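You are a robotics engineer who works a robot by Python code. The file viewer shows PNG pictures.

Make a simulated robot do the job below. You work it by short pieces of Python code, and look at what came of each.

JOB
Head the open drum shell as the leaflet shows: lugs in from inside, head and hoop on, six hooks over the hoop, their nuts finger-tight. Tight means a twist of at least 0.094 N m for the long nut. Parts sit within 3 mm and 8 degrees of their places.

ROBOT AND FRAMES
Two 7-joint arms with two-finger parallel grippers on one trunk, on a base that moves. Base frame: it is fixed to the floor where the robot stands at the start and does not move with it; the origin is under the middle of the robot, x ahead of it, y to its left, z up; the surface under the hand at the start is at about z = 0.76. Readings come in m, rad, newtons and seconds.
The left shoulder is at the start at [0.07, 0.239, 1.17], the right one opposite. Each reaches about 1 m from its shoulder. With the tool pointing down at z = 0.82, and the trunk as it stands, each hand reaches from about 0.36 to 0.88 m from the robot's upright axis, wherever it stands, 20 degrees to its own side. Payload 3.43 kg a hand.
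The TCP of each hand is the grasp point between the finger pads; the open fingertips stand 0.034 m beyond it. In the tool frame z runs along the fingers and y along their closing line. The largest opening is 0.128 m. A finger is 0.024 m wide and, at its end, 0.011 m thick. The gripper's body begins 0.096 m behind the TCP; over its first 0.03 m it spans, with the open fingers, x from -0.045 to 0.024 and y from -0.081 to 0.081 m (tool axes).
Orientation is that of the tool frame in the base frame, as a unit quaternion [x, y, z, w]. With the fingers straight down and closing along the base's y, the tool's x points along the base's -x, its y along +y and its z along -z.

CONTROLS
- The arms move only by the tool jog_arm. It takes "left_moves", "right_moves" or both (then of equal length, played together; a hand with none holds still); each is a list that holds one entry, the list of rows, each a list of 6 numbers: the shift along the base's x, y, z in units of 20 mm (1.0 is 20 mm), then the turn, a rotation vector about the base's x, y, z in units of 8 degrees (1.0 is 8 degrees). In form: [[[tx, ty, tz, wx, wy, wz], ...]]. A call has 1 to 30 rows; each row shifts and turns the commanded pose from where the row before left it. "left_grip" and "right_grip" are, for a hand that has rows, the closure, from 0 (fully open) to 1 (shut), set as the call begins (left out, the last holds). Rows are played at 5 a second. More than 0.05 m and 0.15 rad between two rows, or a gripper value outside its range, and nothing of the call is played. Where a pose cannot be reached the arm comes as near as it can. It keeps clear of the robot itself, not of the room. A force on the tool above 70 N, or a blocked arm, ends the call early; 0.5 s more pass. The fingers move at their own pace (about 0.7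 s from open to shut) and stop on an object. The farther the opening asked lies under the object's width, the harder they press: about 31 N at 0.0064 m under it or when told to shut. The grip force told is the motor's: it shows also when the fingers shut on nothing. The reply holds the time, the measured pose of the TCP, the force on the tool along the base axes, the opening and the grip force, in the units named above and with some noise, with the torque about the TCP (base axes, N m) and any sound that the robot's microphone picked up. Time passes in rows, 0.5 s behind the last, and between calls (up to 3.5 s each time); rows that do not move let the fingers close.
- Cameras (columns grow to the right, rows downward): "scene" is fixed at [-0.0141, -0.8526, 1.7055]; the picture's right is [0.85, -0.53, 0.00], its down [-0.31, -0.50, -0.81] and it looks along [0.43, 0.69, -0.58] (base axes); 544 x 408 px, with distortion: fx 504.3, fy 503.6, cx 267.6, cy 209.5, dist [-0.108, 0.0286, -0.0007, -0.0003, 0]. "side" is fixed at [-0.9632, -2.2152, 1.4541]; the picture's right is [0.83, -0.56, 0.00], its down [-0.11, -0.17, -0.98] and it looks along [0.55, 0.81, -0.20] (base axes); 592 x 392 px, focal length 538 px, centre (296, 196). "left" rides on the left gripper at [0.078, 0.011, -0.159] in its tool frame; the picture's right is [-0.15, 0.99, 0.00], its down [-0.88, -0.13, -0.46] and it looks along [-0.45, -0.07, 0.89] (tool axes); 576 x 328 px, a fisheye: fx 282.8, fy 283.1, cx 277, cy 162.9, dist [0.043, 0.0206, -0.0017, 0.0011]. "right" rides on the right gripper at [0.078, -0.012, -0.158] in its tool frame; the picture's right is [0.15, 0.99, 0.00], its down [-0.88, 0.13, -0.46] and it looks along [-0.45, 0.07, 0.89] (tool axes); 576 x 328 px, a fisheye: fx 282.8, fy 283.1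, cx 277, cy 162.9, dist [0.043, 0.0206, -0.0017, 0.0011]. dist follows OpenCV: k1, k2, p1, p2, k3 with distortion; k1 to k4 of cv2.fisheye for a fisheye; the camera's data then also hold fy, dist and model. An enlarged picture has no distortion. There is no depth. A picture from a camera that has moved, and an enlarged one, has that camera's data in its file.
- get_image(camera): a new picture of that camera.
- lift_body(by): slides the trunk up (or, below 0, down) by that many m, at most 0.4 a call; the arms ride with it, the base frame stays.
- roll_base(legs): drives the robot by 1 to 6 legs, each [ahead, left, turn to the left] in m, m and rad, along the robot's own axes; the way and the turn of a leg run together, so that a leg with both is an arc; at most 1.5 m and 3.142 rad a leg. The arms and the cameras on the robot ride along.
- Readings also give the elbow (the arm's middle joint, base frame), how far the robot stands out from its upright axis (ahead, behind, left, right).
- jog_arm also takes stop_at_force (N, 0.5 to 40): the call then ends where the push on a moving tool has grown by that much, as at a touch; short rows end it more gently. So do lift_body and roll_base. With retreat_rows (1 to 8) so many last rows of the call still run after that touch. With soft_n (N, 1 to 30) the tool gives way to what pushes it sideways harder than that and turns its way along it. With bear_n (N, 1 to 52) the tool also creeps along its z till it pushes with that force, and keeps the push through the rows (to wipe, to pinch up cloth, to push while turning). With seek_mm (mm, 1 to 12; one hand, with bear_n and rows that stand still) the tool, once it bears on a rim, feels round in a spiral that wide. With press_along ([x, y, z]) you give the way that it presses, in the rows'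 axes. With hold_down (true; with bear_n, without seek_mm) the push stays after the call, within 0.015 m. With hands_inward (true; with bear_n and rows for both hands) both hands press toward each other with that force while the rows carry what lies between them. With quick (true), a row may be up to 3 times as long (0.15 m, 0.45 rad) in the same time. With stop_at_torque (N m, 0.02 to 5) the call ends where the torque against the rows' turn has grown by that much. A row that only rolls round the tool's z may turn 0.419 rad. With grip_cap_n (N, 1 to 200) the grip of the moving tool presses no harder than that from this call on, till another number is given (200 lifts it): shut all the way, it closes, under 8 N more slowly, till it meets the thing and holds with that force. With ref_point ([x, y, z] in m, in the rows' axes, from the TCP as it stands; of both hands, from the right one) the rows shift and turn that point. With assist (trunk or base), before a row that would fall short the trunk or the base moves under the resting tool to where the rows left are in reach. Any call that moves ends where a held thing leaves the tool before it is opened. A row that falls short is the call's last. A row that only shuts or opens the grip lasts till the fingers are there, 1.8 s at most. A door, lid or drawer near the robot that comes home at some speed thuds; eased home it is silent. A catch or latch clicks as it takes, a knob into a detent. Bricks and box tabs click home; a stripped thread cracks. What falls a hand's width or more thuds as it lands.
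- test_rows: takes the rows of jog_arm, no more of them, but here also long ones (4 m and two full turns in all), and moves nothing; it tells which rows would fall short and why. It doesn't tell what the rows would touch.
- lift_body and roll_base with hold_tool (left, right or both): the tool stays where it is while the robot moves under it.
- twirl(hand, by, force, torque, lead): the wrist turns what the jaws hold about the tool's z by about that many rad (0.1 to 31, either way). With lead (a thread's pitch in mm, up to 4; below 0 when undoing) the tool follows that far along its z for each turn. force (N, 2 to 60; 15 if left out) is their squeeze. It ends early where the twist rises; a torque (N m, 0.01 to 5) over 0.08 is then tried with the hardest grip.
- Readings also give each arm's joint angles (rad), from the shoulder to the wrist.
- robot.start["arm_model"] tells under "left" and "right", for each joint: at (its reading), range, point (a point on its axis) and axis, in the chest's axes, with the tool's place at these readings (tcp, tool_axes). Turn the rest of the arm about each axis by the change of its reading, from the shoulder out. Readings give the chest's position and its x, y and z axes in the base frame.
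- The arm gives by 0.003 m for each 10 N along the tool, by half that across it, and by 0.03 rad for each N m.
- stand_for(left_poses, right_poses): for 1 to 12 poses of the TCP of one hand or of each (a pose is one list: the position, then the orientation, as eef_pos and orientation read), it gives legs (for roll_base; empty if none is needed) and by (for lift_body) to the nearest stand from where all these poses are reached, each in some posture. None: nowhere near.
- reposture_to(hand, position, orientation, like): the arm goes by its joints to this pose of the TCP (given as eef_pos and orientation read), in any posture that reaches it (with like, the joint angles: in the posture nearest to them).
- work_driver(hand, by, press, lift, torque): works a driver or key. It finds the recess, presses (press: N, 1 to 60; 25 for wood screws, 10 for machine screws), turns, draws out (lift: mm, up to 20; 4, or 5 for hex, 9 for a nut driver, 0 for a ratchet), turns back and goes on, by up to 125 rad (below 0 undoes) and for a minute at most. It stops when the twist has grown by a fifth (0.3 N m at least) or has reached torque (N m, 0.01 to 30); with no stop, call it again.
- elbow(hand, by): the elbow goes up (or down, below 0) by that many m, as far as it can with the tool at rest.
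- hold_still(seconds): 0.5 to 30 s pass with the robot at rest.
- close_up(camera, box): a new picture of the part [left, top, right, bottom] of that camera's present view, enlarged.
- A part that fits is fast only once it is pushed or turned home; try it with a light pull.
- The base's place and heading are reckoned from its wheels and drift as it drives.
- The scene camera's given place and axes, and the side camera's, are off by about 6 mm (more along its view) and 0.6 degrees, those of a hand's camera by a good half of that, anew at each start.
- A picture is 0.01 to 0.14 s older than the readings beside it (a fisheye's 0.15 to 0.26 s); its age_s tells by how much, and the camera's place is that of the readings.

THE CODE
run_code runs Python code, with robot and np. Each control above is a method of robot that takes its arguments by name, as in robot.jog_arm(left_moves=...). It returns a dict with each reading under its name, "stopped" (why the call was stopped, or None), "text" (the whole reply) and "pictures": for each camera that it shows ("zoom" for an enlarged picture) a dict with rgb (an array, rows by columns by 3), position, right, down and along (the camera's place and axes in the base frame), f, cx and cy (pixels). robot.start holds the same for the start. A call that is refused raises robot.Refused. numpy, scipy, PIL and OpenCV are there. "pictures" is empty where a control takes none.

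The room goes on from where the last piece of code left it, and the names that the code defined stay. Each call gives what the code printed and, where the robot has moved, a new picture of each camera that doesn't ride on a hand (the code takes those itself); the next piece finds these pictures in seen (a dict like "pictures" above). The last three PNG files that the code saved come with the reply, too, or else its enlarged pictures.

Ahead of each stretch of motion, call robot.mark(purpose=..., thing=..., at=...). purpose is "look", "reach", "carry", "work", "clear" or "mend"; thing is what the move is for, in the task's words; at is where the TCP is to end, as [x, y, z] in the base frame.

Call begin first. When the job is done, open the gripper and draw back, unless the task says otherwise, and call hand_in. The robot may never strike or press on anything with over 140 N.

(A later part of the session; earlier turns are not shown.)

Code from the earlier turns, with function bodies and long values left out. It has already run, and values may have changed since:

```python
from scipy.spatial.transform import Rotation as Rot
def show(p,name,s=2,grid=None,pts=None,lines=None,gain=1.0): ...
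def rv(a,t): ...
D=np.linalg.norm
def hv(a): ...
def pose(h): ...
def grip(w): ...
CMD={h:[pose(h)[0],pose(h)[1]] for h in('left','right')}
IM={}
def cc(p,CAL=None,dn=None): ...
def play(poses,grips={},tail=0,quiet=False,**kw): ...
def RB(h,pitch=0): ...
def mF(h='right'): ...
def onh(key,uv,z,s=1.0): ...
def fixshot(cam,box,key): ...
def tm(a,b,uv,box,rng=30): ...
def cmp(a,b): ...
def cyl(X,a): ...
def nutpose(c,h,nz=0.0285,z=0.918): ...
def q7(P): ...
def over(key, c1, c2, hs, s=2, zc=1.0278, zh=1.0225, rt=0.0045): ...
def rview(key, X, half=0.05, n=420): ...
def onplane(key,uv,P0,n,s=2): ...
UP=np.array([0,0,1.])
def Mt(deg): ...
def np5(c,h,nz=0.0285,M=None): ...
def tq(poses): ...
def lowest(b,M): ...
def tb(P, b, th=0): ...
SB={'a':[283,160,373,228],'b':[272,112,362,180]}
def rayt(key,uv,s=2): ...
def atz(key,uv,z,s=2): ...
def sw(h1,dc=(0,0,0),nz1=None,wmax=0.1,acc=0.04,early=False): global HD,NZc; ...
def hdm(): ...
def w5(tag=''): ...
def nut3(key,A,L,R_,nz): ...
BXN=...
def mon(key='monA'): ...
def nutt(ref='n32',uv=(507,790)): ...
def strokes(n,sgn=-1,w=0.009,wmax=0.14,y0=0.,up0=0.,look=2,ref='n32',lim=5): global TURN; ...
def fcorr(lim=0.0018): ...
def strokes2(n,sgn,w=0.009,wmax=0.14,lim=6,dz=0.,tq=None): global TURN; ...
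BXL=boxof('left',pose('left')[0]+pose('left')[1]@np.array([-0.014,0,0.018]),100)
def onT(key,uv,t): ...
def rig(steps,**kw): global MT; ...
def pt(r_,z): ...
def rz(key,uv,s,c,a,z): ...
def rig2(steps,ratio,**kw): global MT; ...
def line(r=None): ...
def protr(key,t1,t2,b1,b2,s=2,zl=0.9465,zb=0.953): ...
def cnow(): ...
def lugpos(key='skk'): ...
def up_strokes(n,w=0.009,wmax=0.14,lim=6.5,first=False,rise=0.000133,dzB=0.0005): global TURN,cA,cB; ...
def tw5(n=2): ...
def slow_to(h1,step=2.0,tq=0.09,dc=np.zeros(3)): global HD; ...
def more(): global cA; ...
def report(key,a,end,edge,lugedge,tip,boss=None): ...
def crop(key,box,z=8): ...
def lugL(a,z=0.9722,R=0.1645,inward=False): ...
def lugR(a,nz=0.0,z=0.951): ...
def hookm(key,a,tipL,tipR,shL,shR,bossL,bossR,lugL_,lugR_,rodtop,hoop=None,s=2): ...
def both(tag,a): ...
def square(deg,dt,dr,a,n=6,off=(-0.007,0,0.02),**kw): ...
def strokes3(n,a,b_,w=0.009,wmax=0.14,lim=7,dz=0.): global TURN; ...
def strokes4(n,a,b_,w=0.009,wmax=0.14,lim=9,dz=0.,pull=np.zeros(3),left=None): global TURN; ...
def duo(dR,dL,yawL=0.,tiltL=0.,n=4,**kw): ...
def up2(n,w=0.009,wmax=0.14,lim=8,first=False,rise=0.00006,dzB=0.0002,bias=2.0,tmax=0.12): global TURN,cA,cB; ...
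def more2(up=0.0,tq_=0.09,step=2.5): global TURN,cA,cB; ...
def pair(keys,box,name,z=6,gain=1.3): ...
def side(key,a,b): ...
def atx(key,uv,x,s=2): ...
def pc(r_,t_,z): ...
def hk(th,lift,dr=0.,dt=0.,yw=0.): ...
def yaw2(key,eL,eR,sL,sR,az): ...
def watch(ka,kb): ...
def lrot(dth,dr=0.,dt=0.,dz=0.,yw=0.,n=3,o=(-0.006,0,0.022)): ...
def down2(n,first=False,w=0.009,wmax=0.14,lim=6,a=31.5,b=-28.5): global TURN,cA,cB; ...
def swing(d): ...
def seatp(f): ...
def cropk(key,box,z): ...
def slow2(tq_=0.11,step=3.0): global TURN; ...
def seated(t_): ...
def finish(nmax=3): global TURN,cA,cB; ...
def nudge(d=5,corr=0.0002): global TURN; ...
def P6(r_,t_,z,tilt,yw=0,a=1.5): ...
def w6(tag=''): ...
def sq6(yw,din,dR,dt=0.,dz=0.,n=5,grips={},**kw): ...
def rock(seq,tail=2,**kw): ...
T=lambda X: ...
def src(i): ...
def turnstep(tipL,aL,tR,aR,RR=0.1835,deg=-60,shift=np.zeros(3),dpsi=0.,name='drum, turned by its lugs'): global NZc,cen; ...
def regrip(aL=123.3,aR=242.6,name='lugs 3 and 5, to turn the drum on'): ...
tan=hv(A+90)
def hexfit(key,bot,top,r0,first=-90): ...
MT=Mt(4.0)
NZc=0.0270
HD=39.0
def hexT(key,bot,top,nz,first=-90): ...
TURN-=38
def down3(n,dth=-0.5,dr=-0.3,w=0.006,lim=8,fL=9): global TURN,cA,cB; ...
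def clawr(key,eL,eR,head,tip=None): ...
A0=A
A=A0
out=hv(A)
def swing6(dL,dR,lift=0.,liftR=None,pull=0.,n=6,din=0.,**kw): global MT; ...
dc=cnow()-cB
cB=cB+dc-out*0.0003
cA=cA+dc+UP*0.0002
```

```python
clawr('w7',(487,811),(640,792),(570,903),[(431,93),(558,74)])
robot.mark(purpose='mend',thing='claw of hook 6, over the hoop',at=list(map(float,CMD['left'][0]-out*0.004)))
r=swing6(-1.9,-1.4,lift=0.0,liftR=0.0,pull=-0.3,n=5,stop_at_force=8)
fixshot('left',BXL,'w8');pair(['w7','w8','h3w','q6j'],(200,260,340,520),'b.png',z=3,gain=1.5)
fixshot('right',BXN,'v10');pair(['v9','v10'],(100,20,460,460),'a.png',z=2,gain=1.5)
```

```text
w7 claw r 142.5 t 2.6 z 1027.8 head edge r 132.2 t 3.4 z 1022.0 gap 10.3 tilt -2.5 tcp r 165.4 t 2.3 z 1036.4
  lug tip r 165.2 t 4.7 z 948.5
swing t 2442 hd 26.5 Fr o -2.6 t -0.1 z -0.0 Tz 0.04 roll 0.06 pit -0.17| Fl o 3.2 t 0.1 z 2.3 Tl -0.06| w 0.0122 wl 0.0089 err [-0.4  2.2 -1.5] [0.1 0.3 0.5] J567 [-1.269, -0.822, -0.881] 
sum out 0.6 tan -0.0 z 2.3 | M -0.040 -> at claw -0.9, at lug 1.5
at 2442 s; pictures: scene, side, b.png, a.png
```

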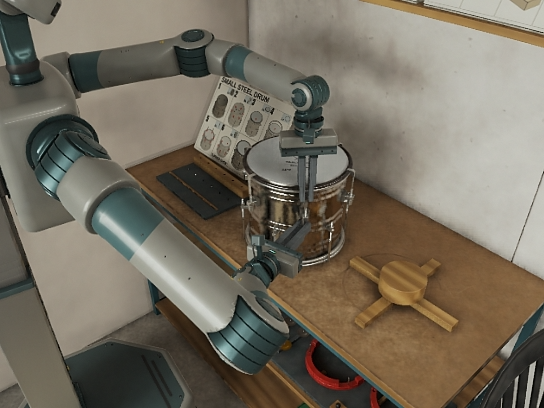

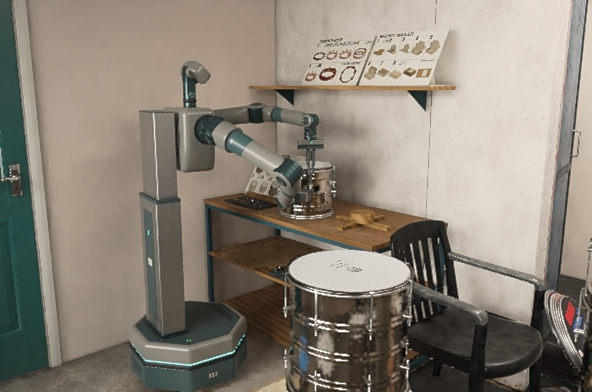

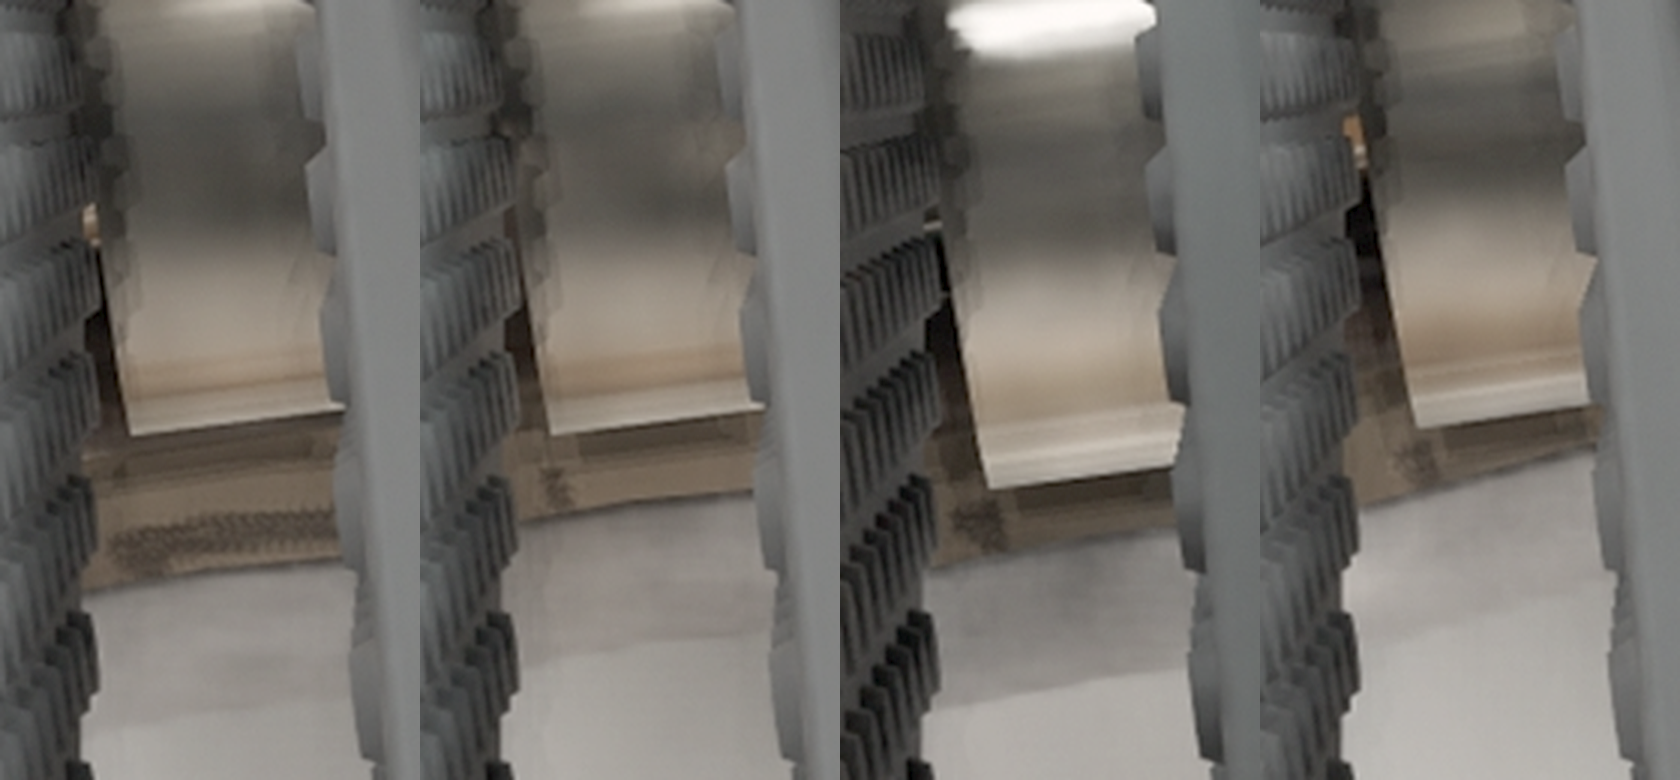

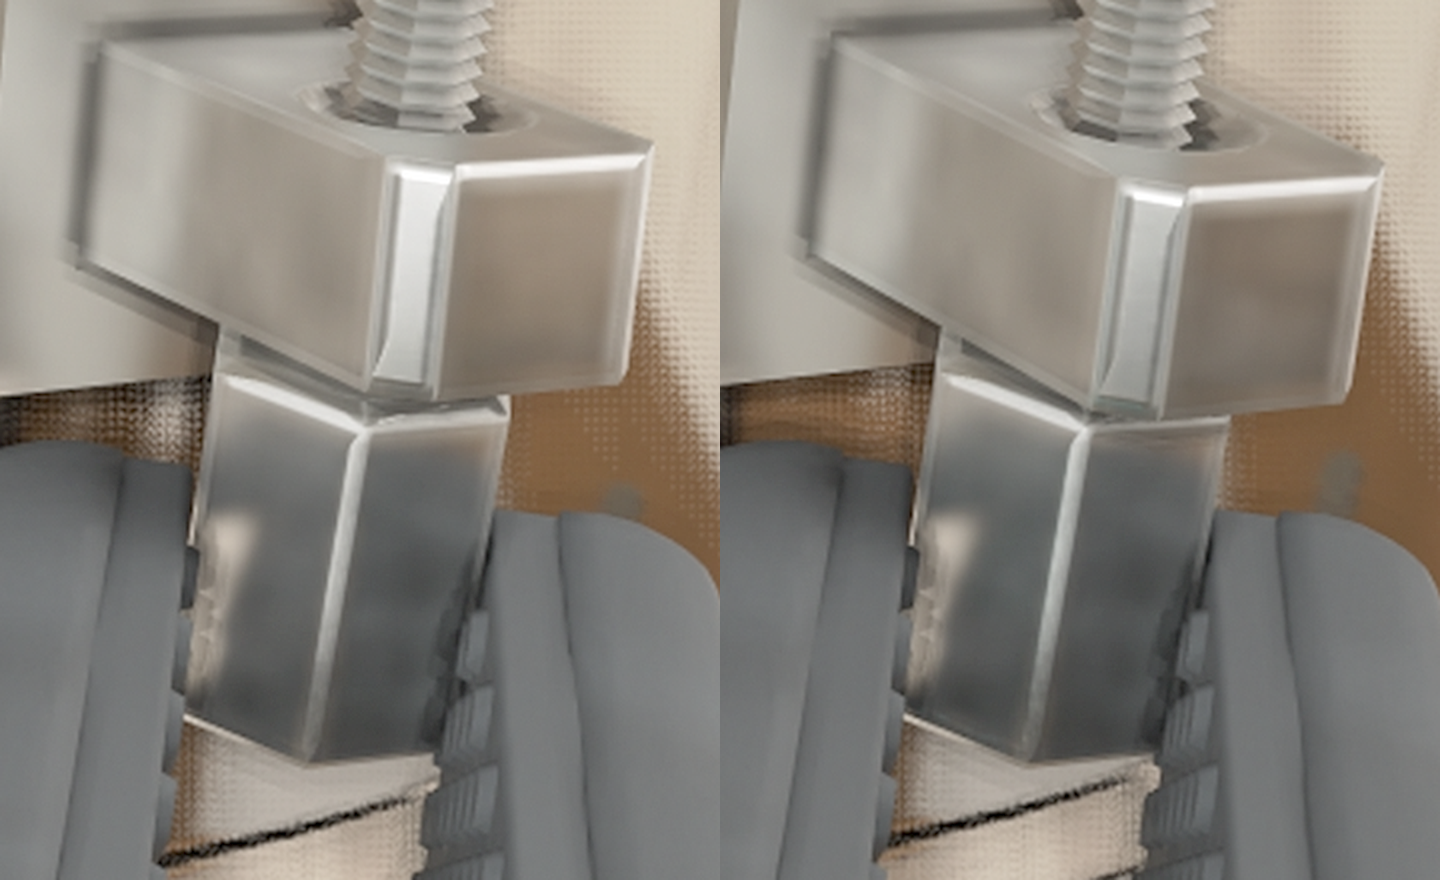

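```python
clawr('w8',(488,811),(640,792),(570,856),[(431,93),(558,74)])
fixshot('scene',SB['a'],'mA3');pair(['mA0','mA2','mA3'],(80,130,180,408),'c.png',z=4)
for n_,uv,bx in[('boss L',(203,640),(-16,-50,20,60)),('boss R',(305,610),(-14,-26,20,30)),('lug tip',(272,705),(-36,-16,40,26)),('h1 claw',(820,130),(-60,-30,60,44)),('h1 lug',(820,455),(-30,-40,44,40)),('h1 boss',(715,440),(-30,-60,40,70))]:
    print(n_,tm('mA0','mA3',uv,bx,rng=12))
fixshot('scene',SB['b'],'mB1');print('h3 claw',tm('mB0','mB1',(222,265),(-30,-24,30,20),rng=10));pair(['mB0','mB1'],(80,110,150,160),'a.png',z=8,gain=1.4)
show(cc(IM['w8']),'b.png',s=2,gain=1.5)
```

```text
w8 claw r 138.8 t 2.0 z 1027.8 head edge r 132.1 t 2.3 z 1022.0 gap 6.7 tilt -4.2 tcp r 160.9 t 1.9 z 1036.1
  lug tip r 163.5 t 3.7 z 948.5
boss L (array([ 6. , -3.7]), 0.67)
boss R (array([-12., -24.]), 0.21)
lug tip (array([-1. ,  1.4]), 0.86)
h1 claw (array([ 2.5, -6.6]), 0.96)
h1 lug (array([ 3.8, -6.3]), 0.97)
h1 boss (array([ 4.4, -5.6]), 0.92)
h3 claw (array([1.1, 4. ]), 0.11)
at 2442 s; pictures: c.png, a.png, b.png
```

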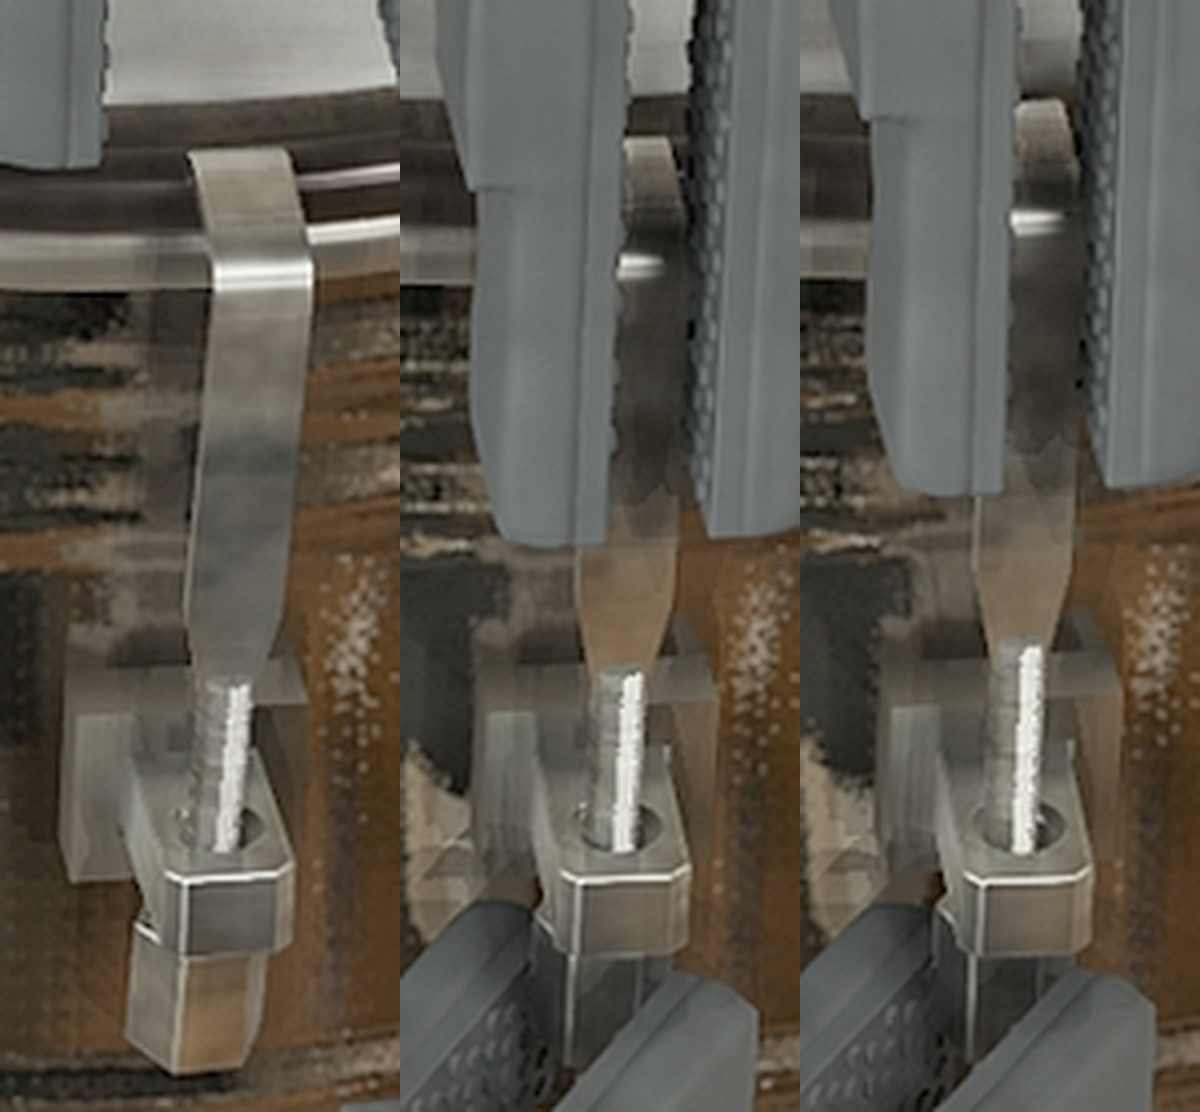

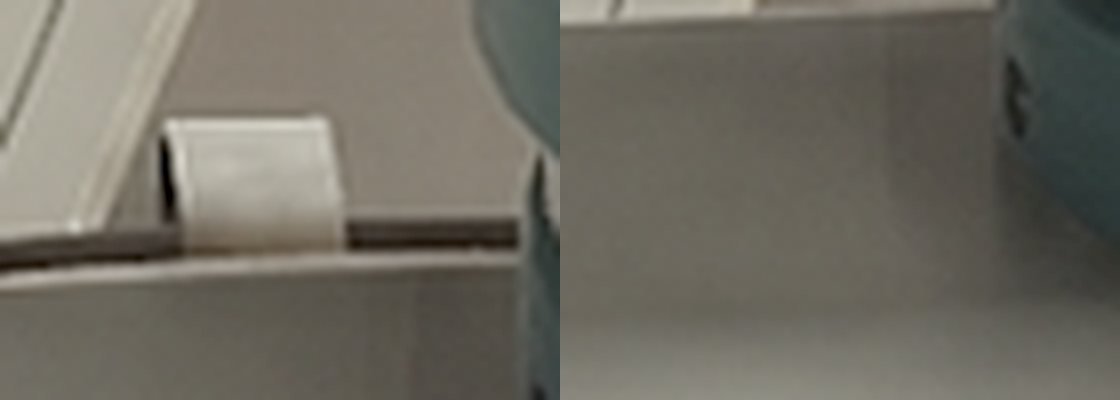

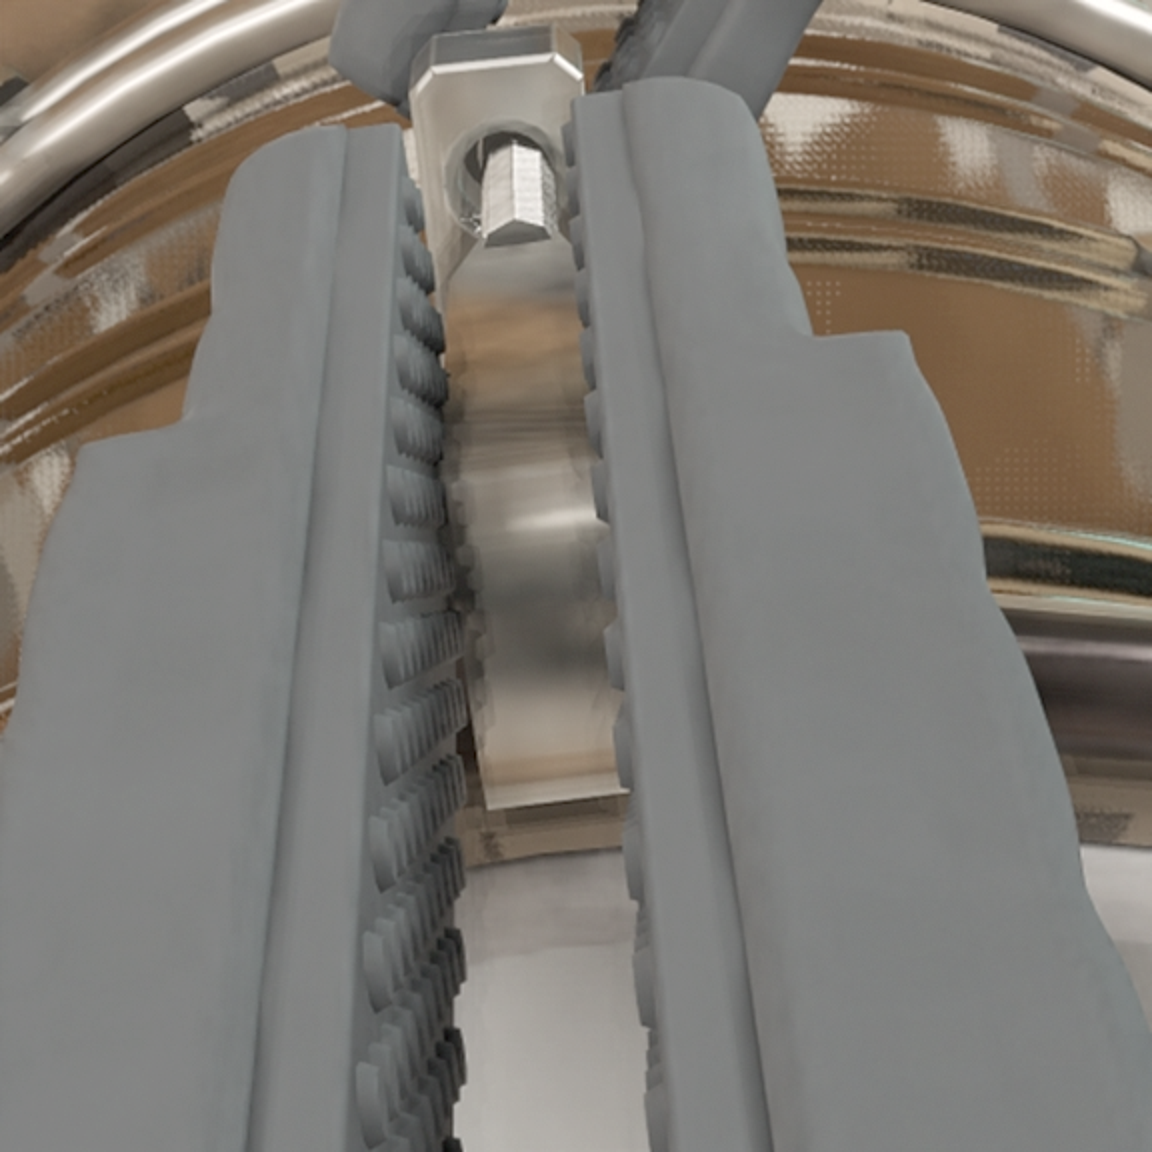

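```python
c_before=cB.copy()   # centre at heading 26 when the strokes last ran
pl_,Rl_=CMD['left'];pr_,Rr_=CMD['right'];piv=pc(157.6,2,940);P={'left':[],'right':[]}
for f in(0.25,0.55,0.85,1):
    Q=Mt(-0.5*f);Q2=Mt(-0.3*f)
    P['left'].append((piv+Q@(pl_-piv)+(-UP*0.0010+tan*0.0009)*f,rv(UP,np.radians(0.3*f))@Q@Rl_));P['right'].append((piv+Q2@(pr_-piv)+(-UP*0.0008+tan*0.0009-out*0.0002)*f,Q2@Rr_))
r=play(P,quiet=True,tail=2);MT=CMD['right'][1]@RB(HD).T;w5('settle');line()
c26n=cnow();c86n=cA+(c26n-c_before);print(cyl(c26n,A),cyl(c86n,A),np.degrees(Rot.from_matrix(MT).as_rotvec()@tan))
fixshot('left',BXL,'w9');pair(['w8','w9','h3w','q6j'],(200,260,340,520),'b.png',z=3,gain=1.5)
fixshot('right',BXN,'v11');pair(['v10','v11'],(100,20,460,460),'a.png',z=2,gain=1.5)
```

```text
settle t 2443 hd 26.3 Fr o -3.2 t -1.2 z -0.4 Tz 0.01 roll -0.02 pit -0.14| Fl o 3.4 t 0.7 z 2.2 Tl 0.00| w 0.0121 wl 0.0089 err [ 1.   1.4 -1.1] [ 0.2 -0.1  0.3] J567 [-1.274, -0.822, -0.881] 
sum out 0.1 tan -0.5 z 1.8 | M 0.055 -> at claw 0.3, at lug -0.2
r 157.4 t 3.5 z 917.8 r 156.2 t 3.9 z 918.1 -0.2999999999999996
at 2443 s; pictures: scene, side, b.png, a.png
```

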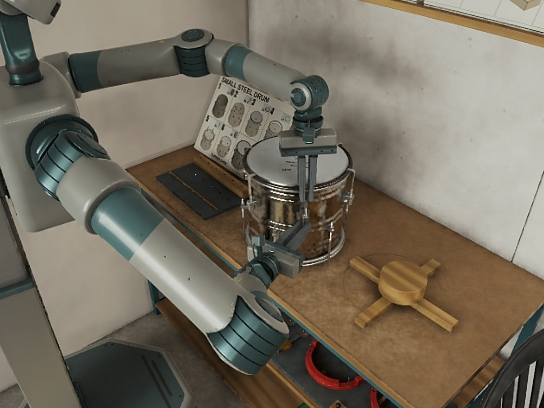

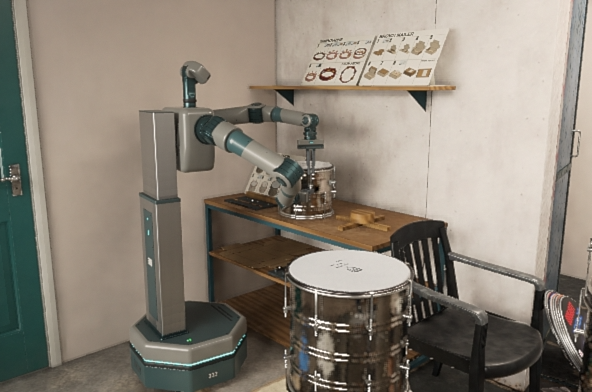

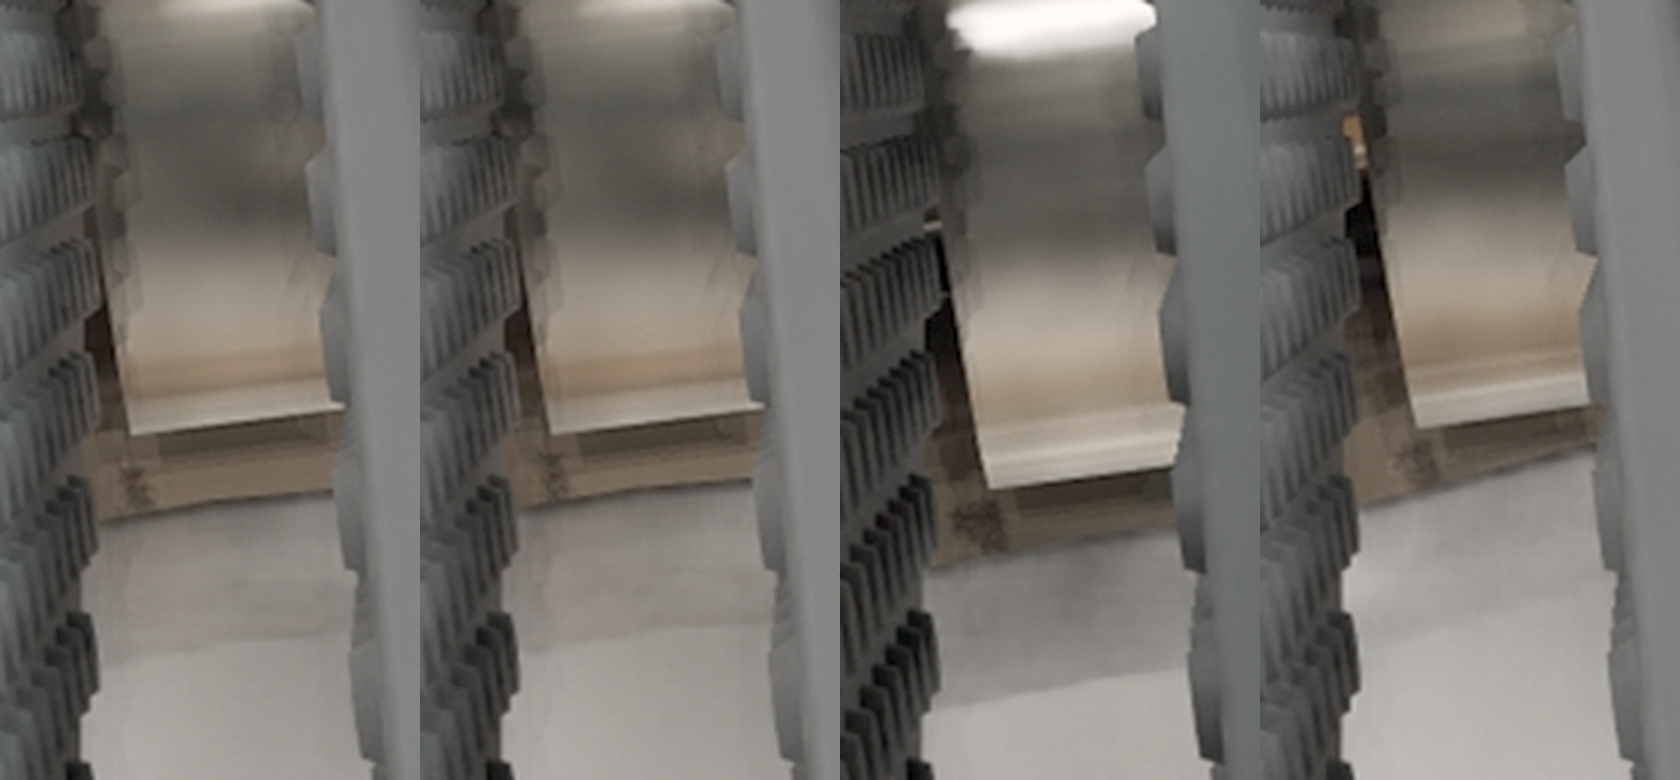

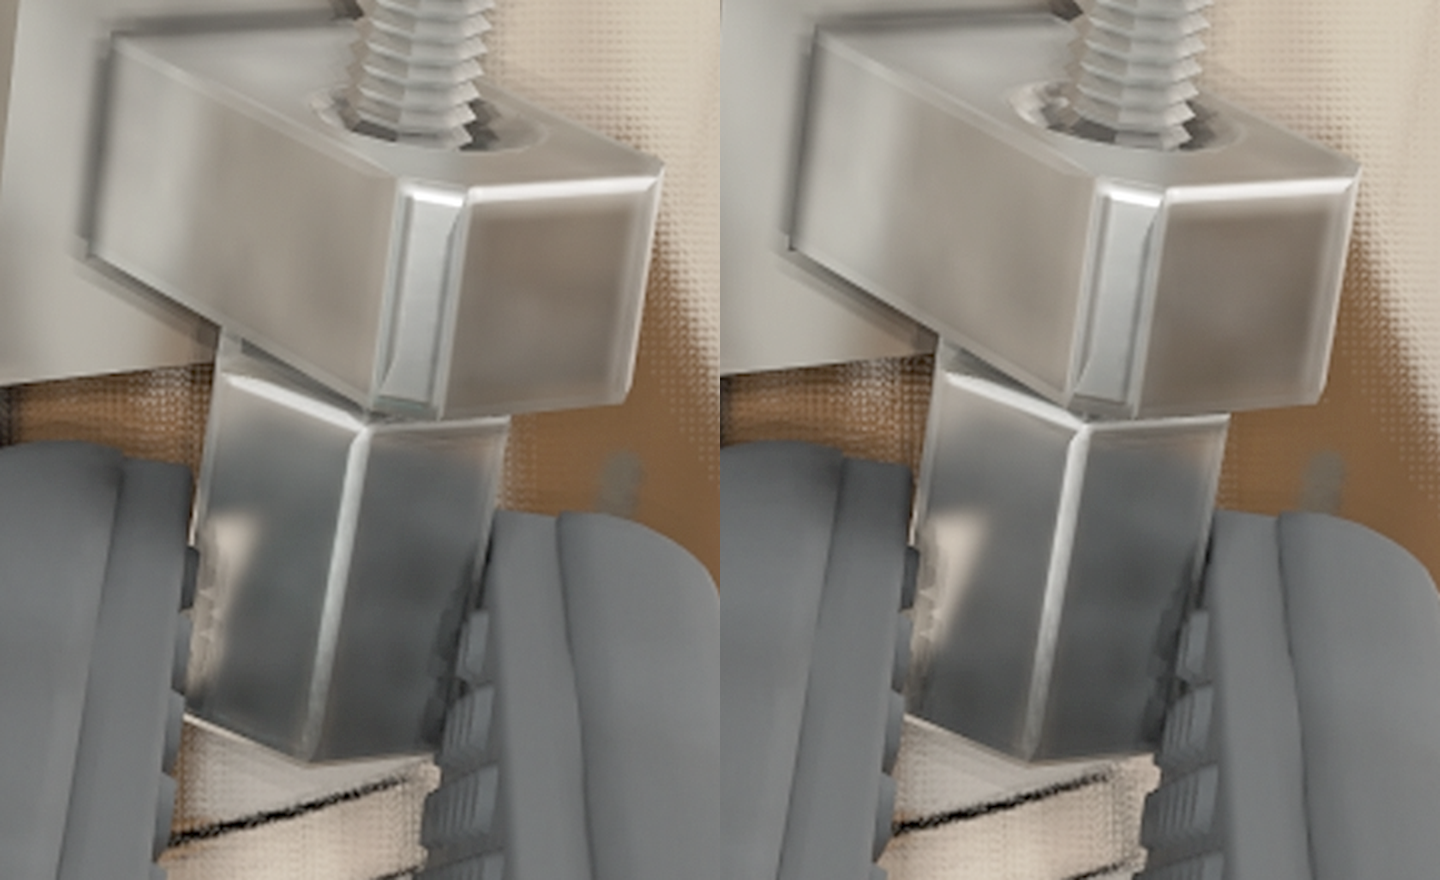

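```python
HA,HB=26,86;MT=np.eye(3)
cA=c26n-out*0.0004+UP*0.0003;cB=c86n+out*0.0007;cB[2]=cA[2]
def up3(n,first=False,w=0.007,lim=8,rise=0.00013,dzB=0.0001,bias=2.0,tmax=0.12,left=None,nz=None):
    global TURN,cA,cB
    for k in range(n):
        if not(first and k==0):
            r=play({'right':[tuple(CMD['right'])]+sw(HA,dc=cA-cnow(),nz1=nz,wmax=0.145,acc=0.075)},{'right':grip(0.020)},quiet=True)
            if r['stopped'] or D(mF())>4: w5('back');return False
        cA=cA+UP*rise;cB[2]=cA[2]+dzB
        P={'right':[tuple(CMD['right'])]+sw(HB,dc=cB-cnow(),wmax=0.145,acc=0.075)}
        if left and k==0: P['left']=lrot(*left,n=5)
        r=play(P,{'right':grip(w)},quiet=True);TURN+=60;w5('%d'%TURN);line()
        F=mF();T=np.array(r['right_ft_torque'])-np.cross(pose('right')[1][:,2]*NZc,F)
        if r['stopped'] or D(F)>lim or not 0.011<r['right_gripper_width']<0.0134 or T[2]<-tmax: return False
        e=F*[1,1,0]+out*bias
        if D(e)>1.3: cB=cB+e*0.00018
    return True
robot.mark(purpose='mend',thing='nut of hook 6, to tighten it',at=list(map(float,np5(cB,HB,NZc,MT)[0])))
print(up3(4,first=True,left=(0,-0.15,0,-0.4)))
fixshot('left',BXL,'w10');pair(['w9','w10'],(180,0,360,500),'b.png',z=2,gain=1.5)
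fixshot('right',BXN,'v12');pair(['v2','v12'],(120,0,520,460),'a.png',z=2,gain=1.5)
fixshot('scene',SB['a'],'mA4');pair(['mA0','mA3','mA4'],(80,130,180,408),'c.png',z=4)
```

```text
-733 t 2446 hd 86.1 Fr o -2.3 t 2.4 z 0.3 Tz -0.00 roll -0.13 pit -0.14| Fl o 2.5 t 0.9 z 3.4 Tl 0.04| w 0.0121 wl 0.0089 err [-2.   0.2 -2.4] [0.  0.2 0.1] J567 [-2.801, -1.253, 0.761] 
sum out 0.2 tan 3.3 z 3.7 | M 0.044 -> at claw -0.1, at lug 0.4
-673 t 2452 hd 86.0 Fr o -0.1 t 3.0 z 1.7 Tz -0.03 roll -0.05 pit 0.11| Fl o 0.1 t 0.5 z 2.5 Tl -0.01| w 0.0121 wl 0.0089 err [-1.2  0.2 -1.3] [ 0. -0. -0.] J567 [-2.794, -1.253, 0.756] 
sum out -0.0 tan 3.5 z 4.2 | M 0.074 -> at claw 0.1, at lug -0.2
-613 t 2457 hd 86.0 Fr o -1.0 t 0.5 z 0.0 Tz -0.05 roll -0.05 pit -0.10| Fl o 0.5 t 0.4 z 2.6 Tl 0.01| w 0.0121 wl 0.0089 err [-1.9  1.9 -1. ] [ 0. -0. -0.] J567 [-2.793, -1.257, 0.754] 
sum out -0.6 tan 0.8 z 2.6 | M -0.042 -> at claw -1.0, at lug 0.4
-553 t 2463 hd 85.9 Fr o 0.2 t 0.5 z 0.5 Tz -0.05 roll -0.01 pit -0.07| Fl o 0.3 t 0.1 z 2.9 Tl 0.00| w 0.0121 wl 0.0089 err [-0.4  1.  -1.8] [-0.1  0.1 -0.1] J567 [-2.773, -1.26, 0.742] 
sum out 0.4 tan 0.7 z 3.4 | M -0.102 -> at claw -1.9, at lug 2.3
True
at 2463 s; pictures: scene, side, b.png, a.png, c.png
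```

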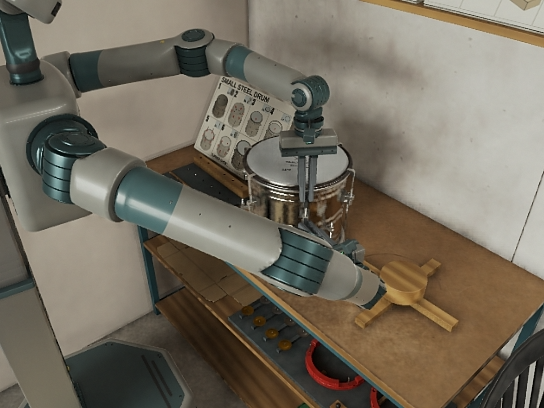

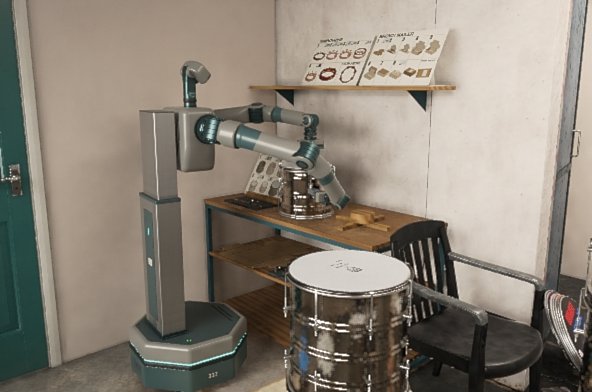

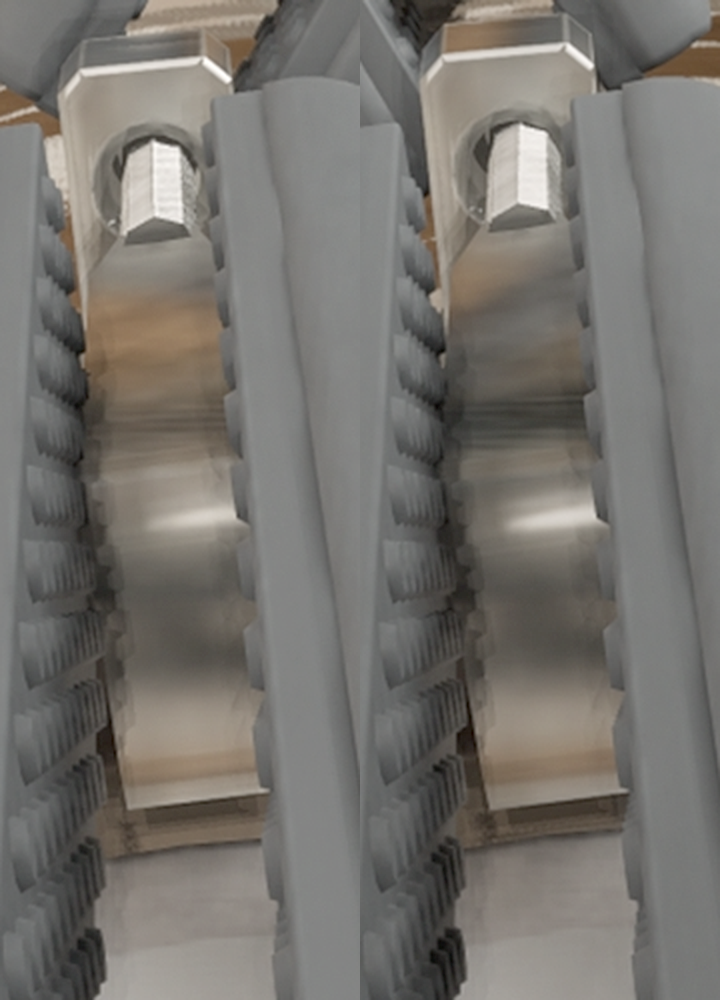

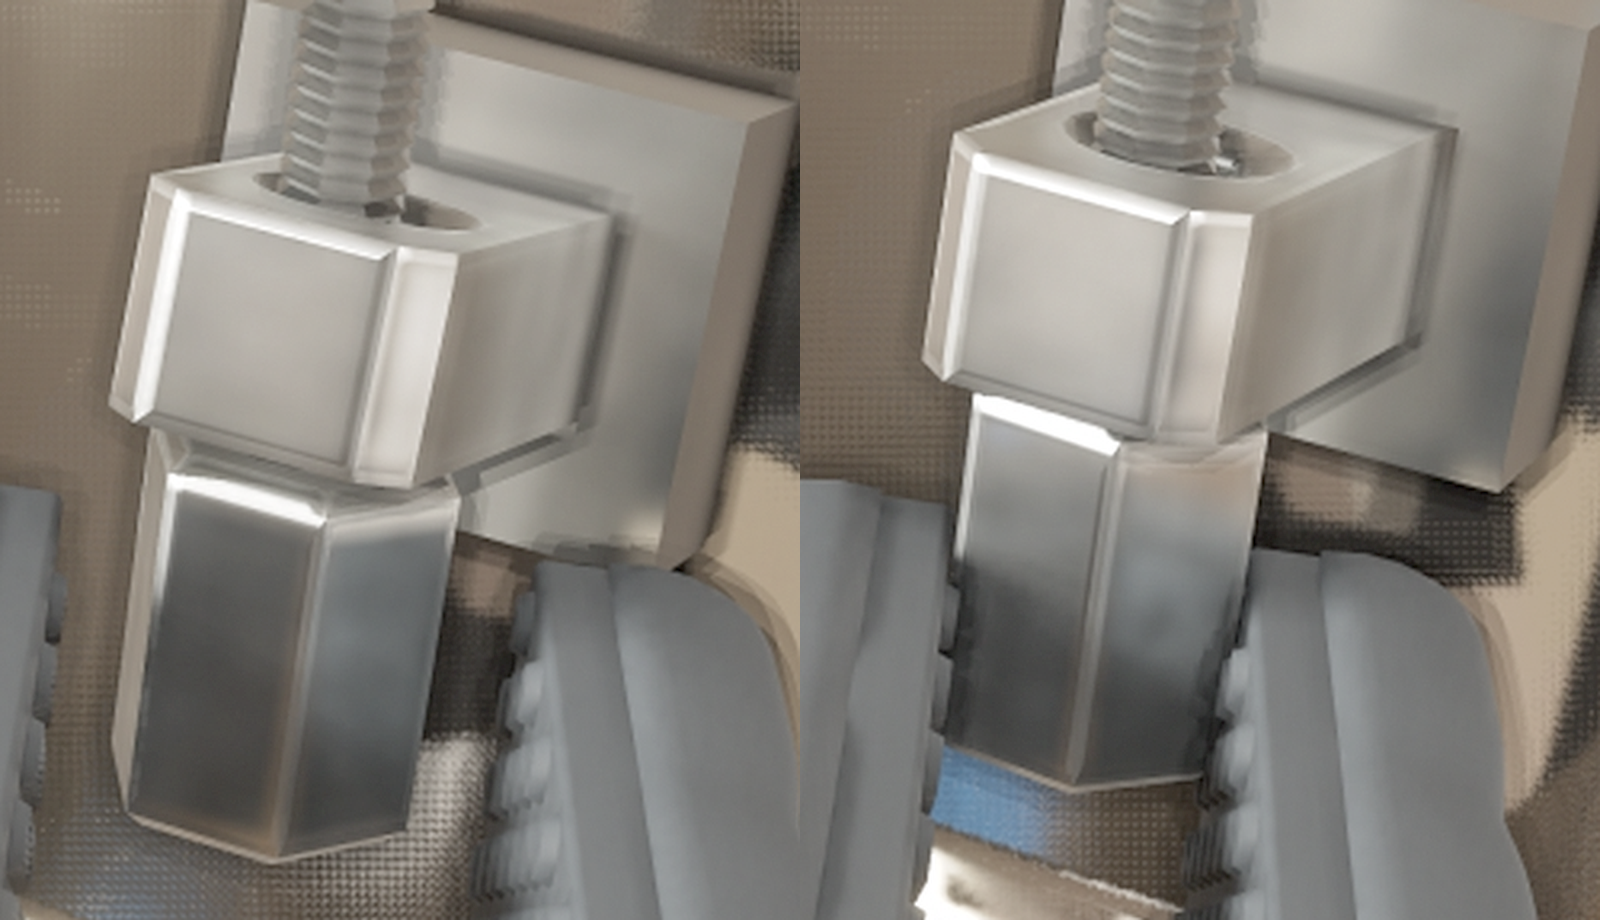

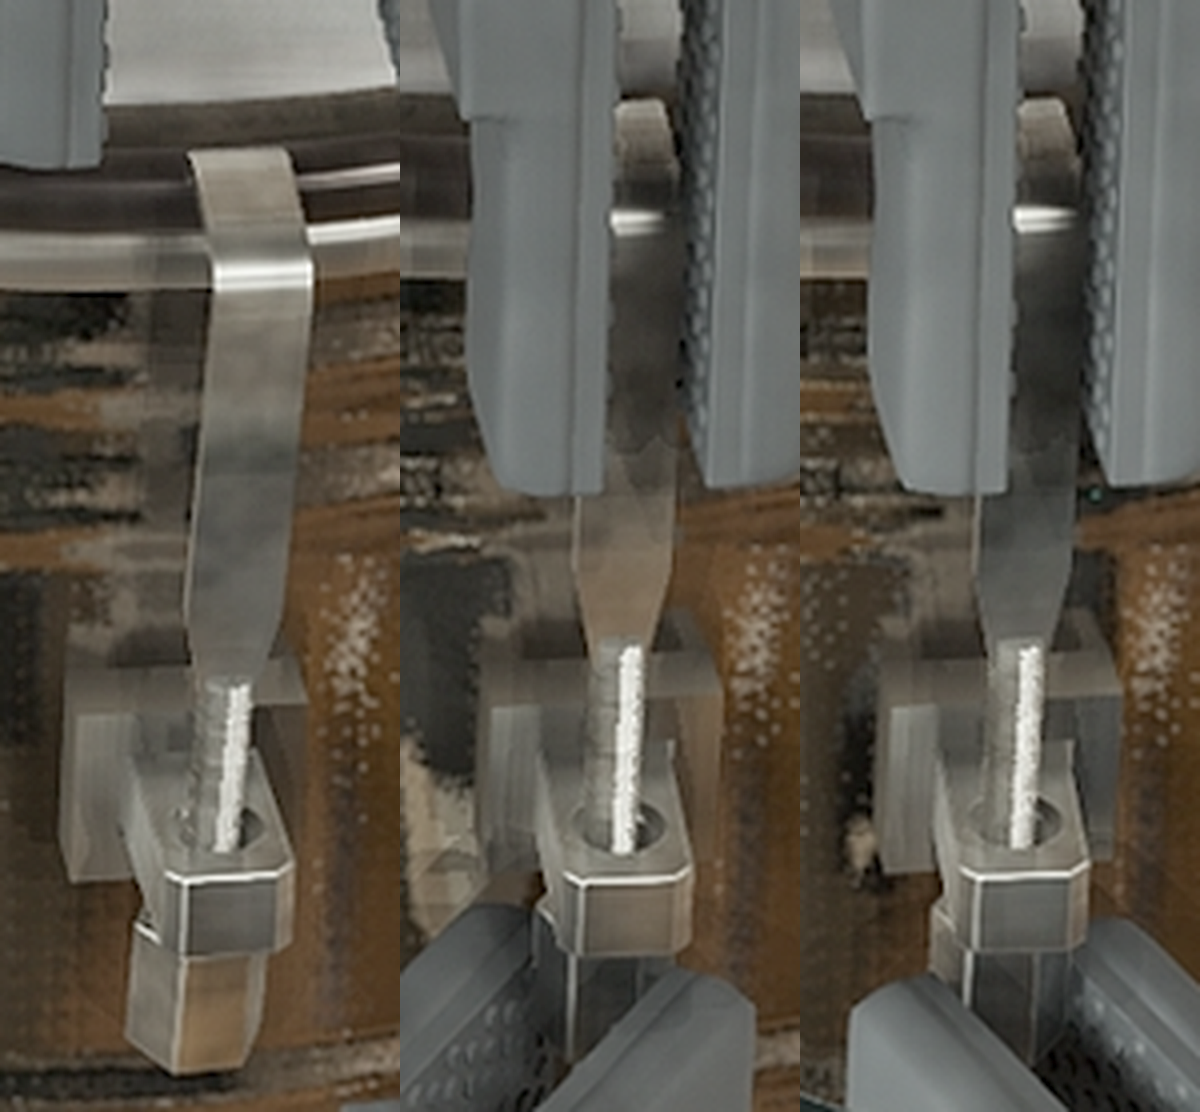

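```python
cA=cA+tan*0.0016+UP*0.0011;cB=cB+tan*0.0014+out*0.0001
print(up3(4,left=(0,0.0,1.3,0.1),nz=0.0268))
fixshot('left',BXL,'w11');pair(['w10','w11'],(180,0,360,500),'b.png',z=2,gain=1.5)
fixshot('right',BXN,'v13');pair(['v12','v13'],(120,0,520,460),'a.png',z=2,gain=1.5)
fixshot('scene',SB['a'],'mA5');pair(['mA0','mA4','mA5'],(80,130,180,408),'c.png',z=4)
```

```text
-493 t 2469 hd 86.0 Fr o -1.3 t -1.2 z 0.8 Tz -0.01 roll -0.05 pit -0.07| Fl o 2.4 t 2.5 z 2.7 Tl 0.04| w 0.0122 wl 0.0089 err [-1.4  0.9 -3.5] [ 0.2 -0.1  0. ] J567 [-2.808, -1.258, 0.768] 
sum out 1.1 tan 1.3 z 3.5 | M 0.220 -> at claw 2.1, at lug -0.9
-433 t 2475 hd 86.0 Fr o -0.4 t 0.3 z -0.9 Tz -0.01 roll 0.01 pit -0.13| Fl o 2.0 t -0.2 z 3.2 Tl 0.03| w 0.0124 wl 0.0089 err [-2.4  0.3 -1.9] [-0.1 -0.1  0. ] J567 [-2.808, -1.255, 0.764] 
sum out 1.7 tan 0.1 z 2.3 | M -0.011 -> at claw -0.6, at lug 2.2
-373 t 2480 hd 86.2 Fr o -1.2 t -0.4 z 0.4 Tz -0.02 roll -0.01 pit -0.12| Fl o 1.8 t 0.7 z 2.4 Tl 0.00| w 0.0123 wl 0.0089 err [-1.3  0.7 -3.3] [0.2 0.1 0.2] J567 [-2.798, -1.265, 0.761] 
sum out 0.6 tan 0.3 z 2.8 | M 0.044 -> at claw 0.0, at lug 0.6
-313 t 2486 hd 86.0 Fr o -0.5 t 0.3 z 0.2 Tz -0.06 roll -0.03 pit -0.03| Fl o 1.0 t 1.7 z 3.0 Tl 0.02| w 0.0124 wl 0.0089 err [-0.7  0.9 -3.6] [0.1 0.1 0. ] J567 [-2.78, -1.264, 0.749] 
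sum out 0.5 tan 2.0 z 3.2 | M 0.191 -> at claw 1.8, at lug -1.2
True
at 2486 s; pictures: scene, side, b.png, a.png, c.png
```

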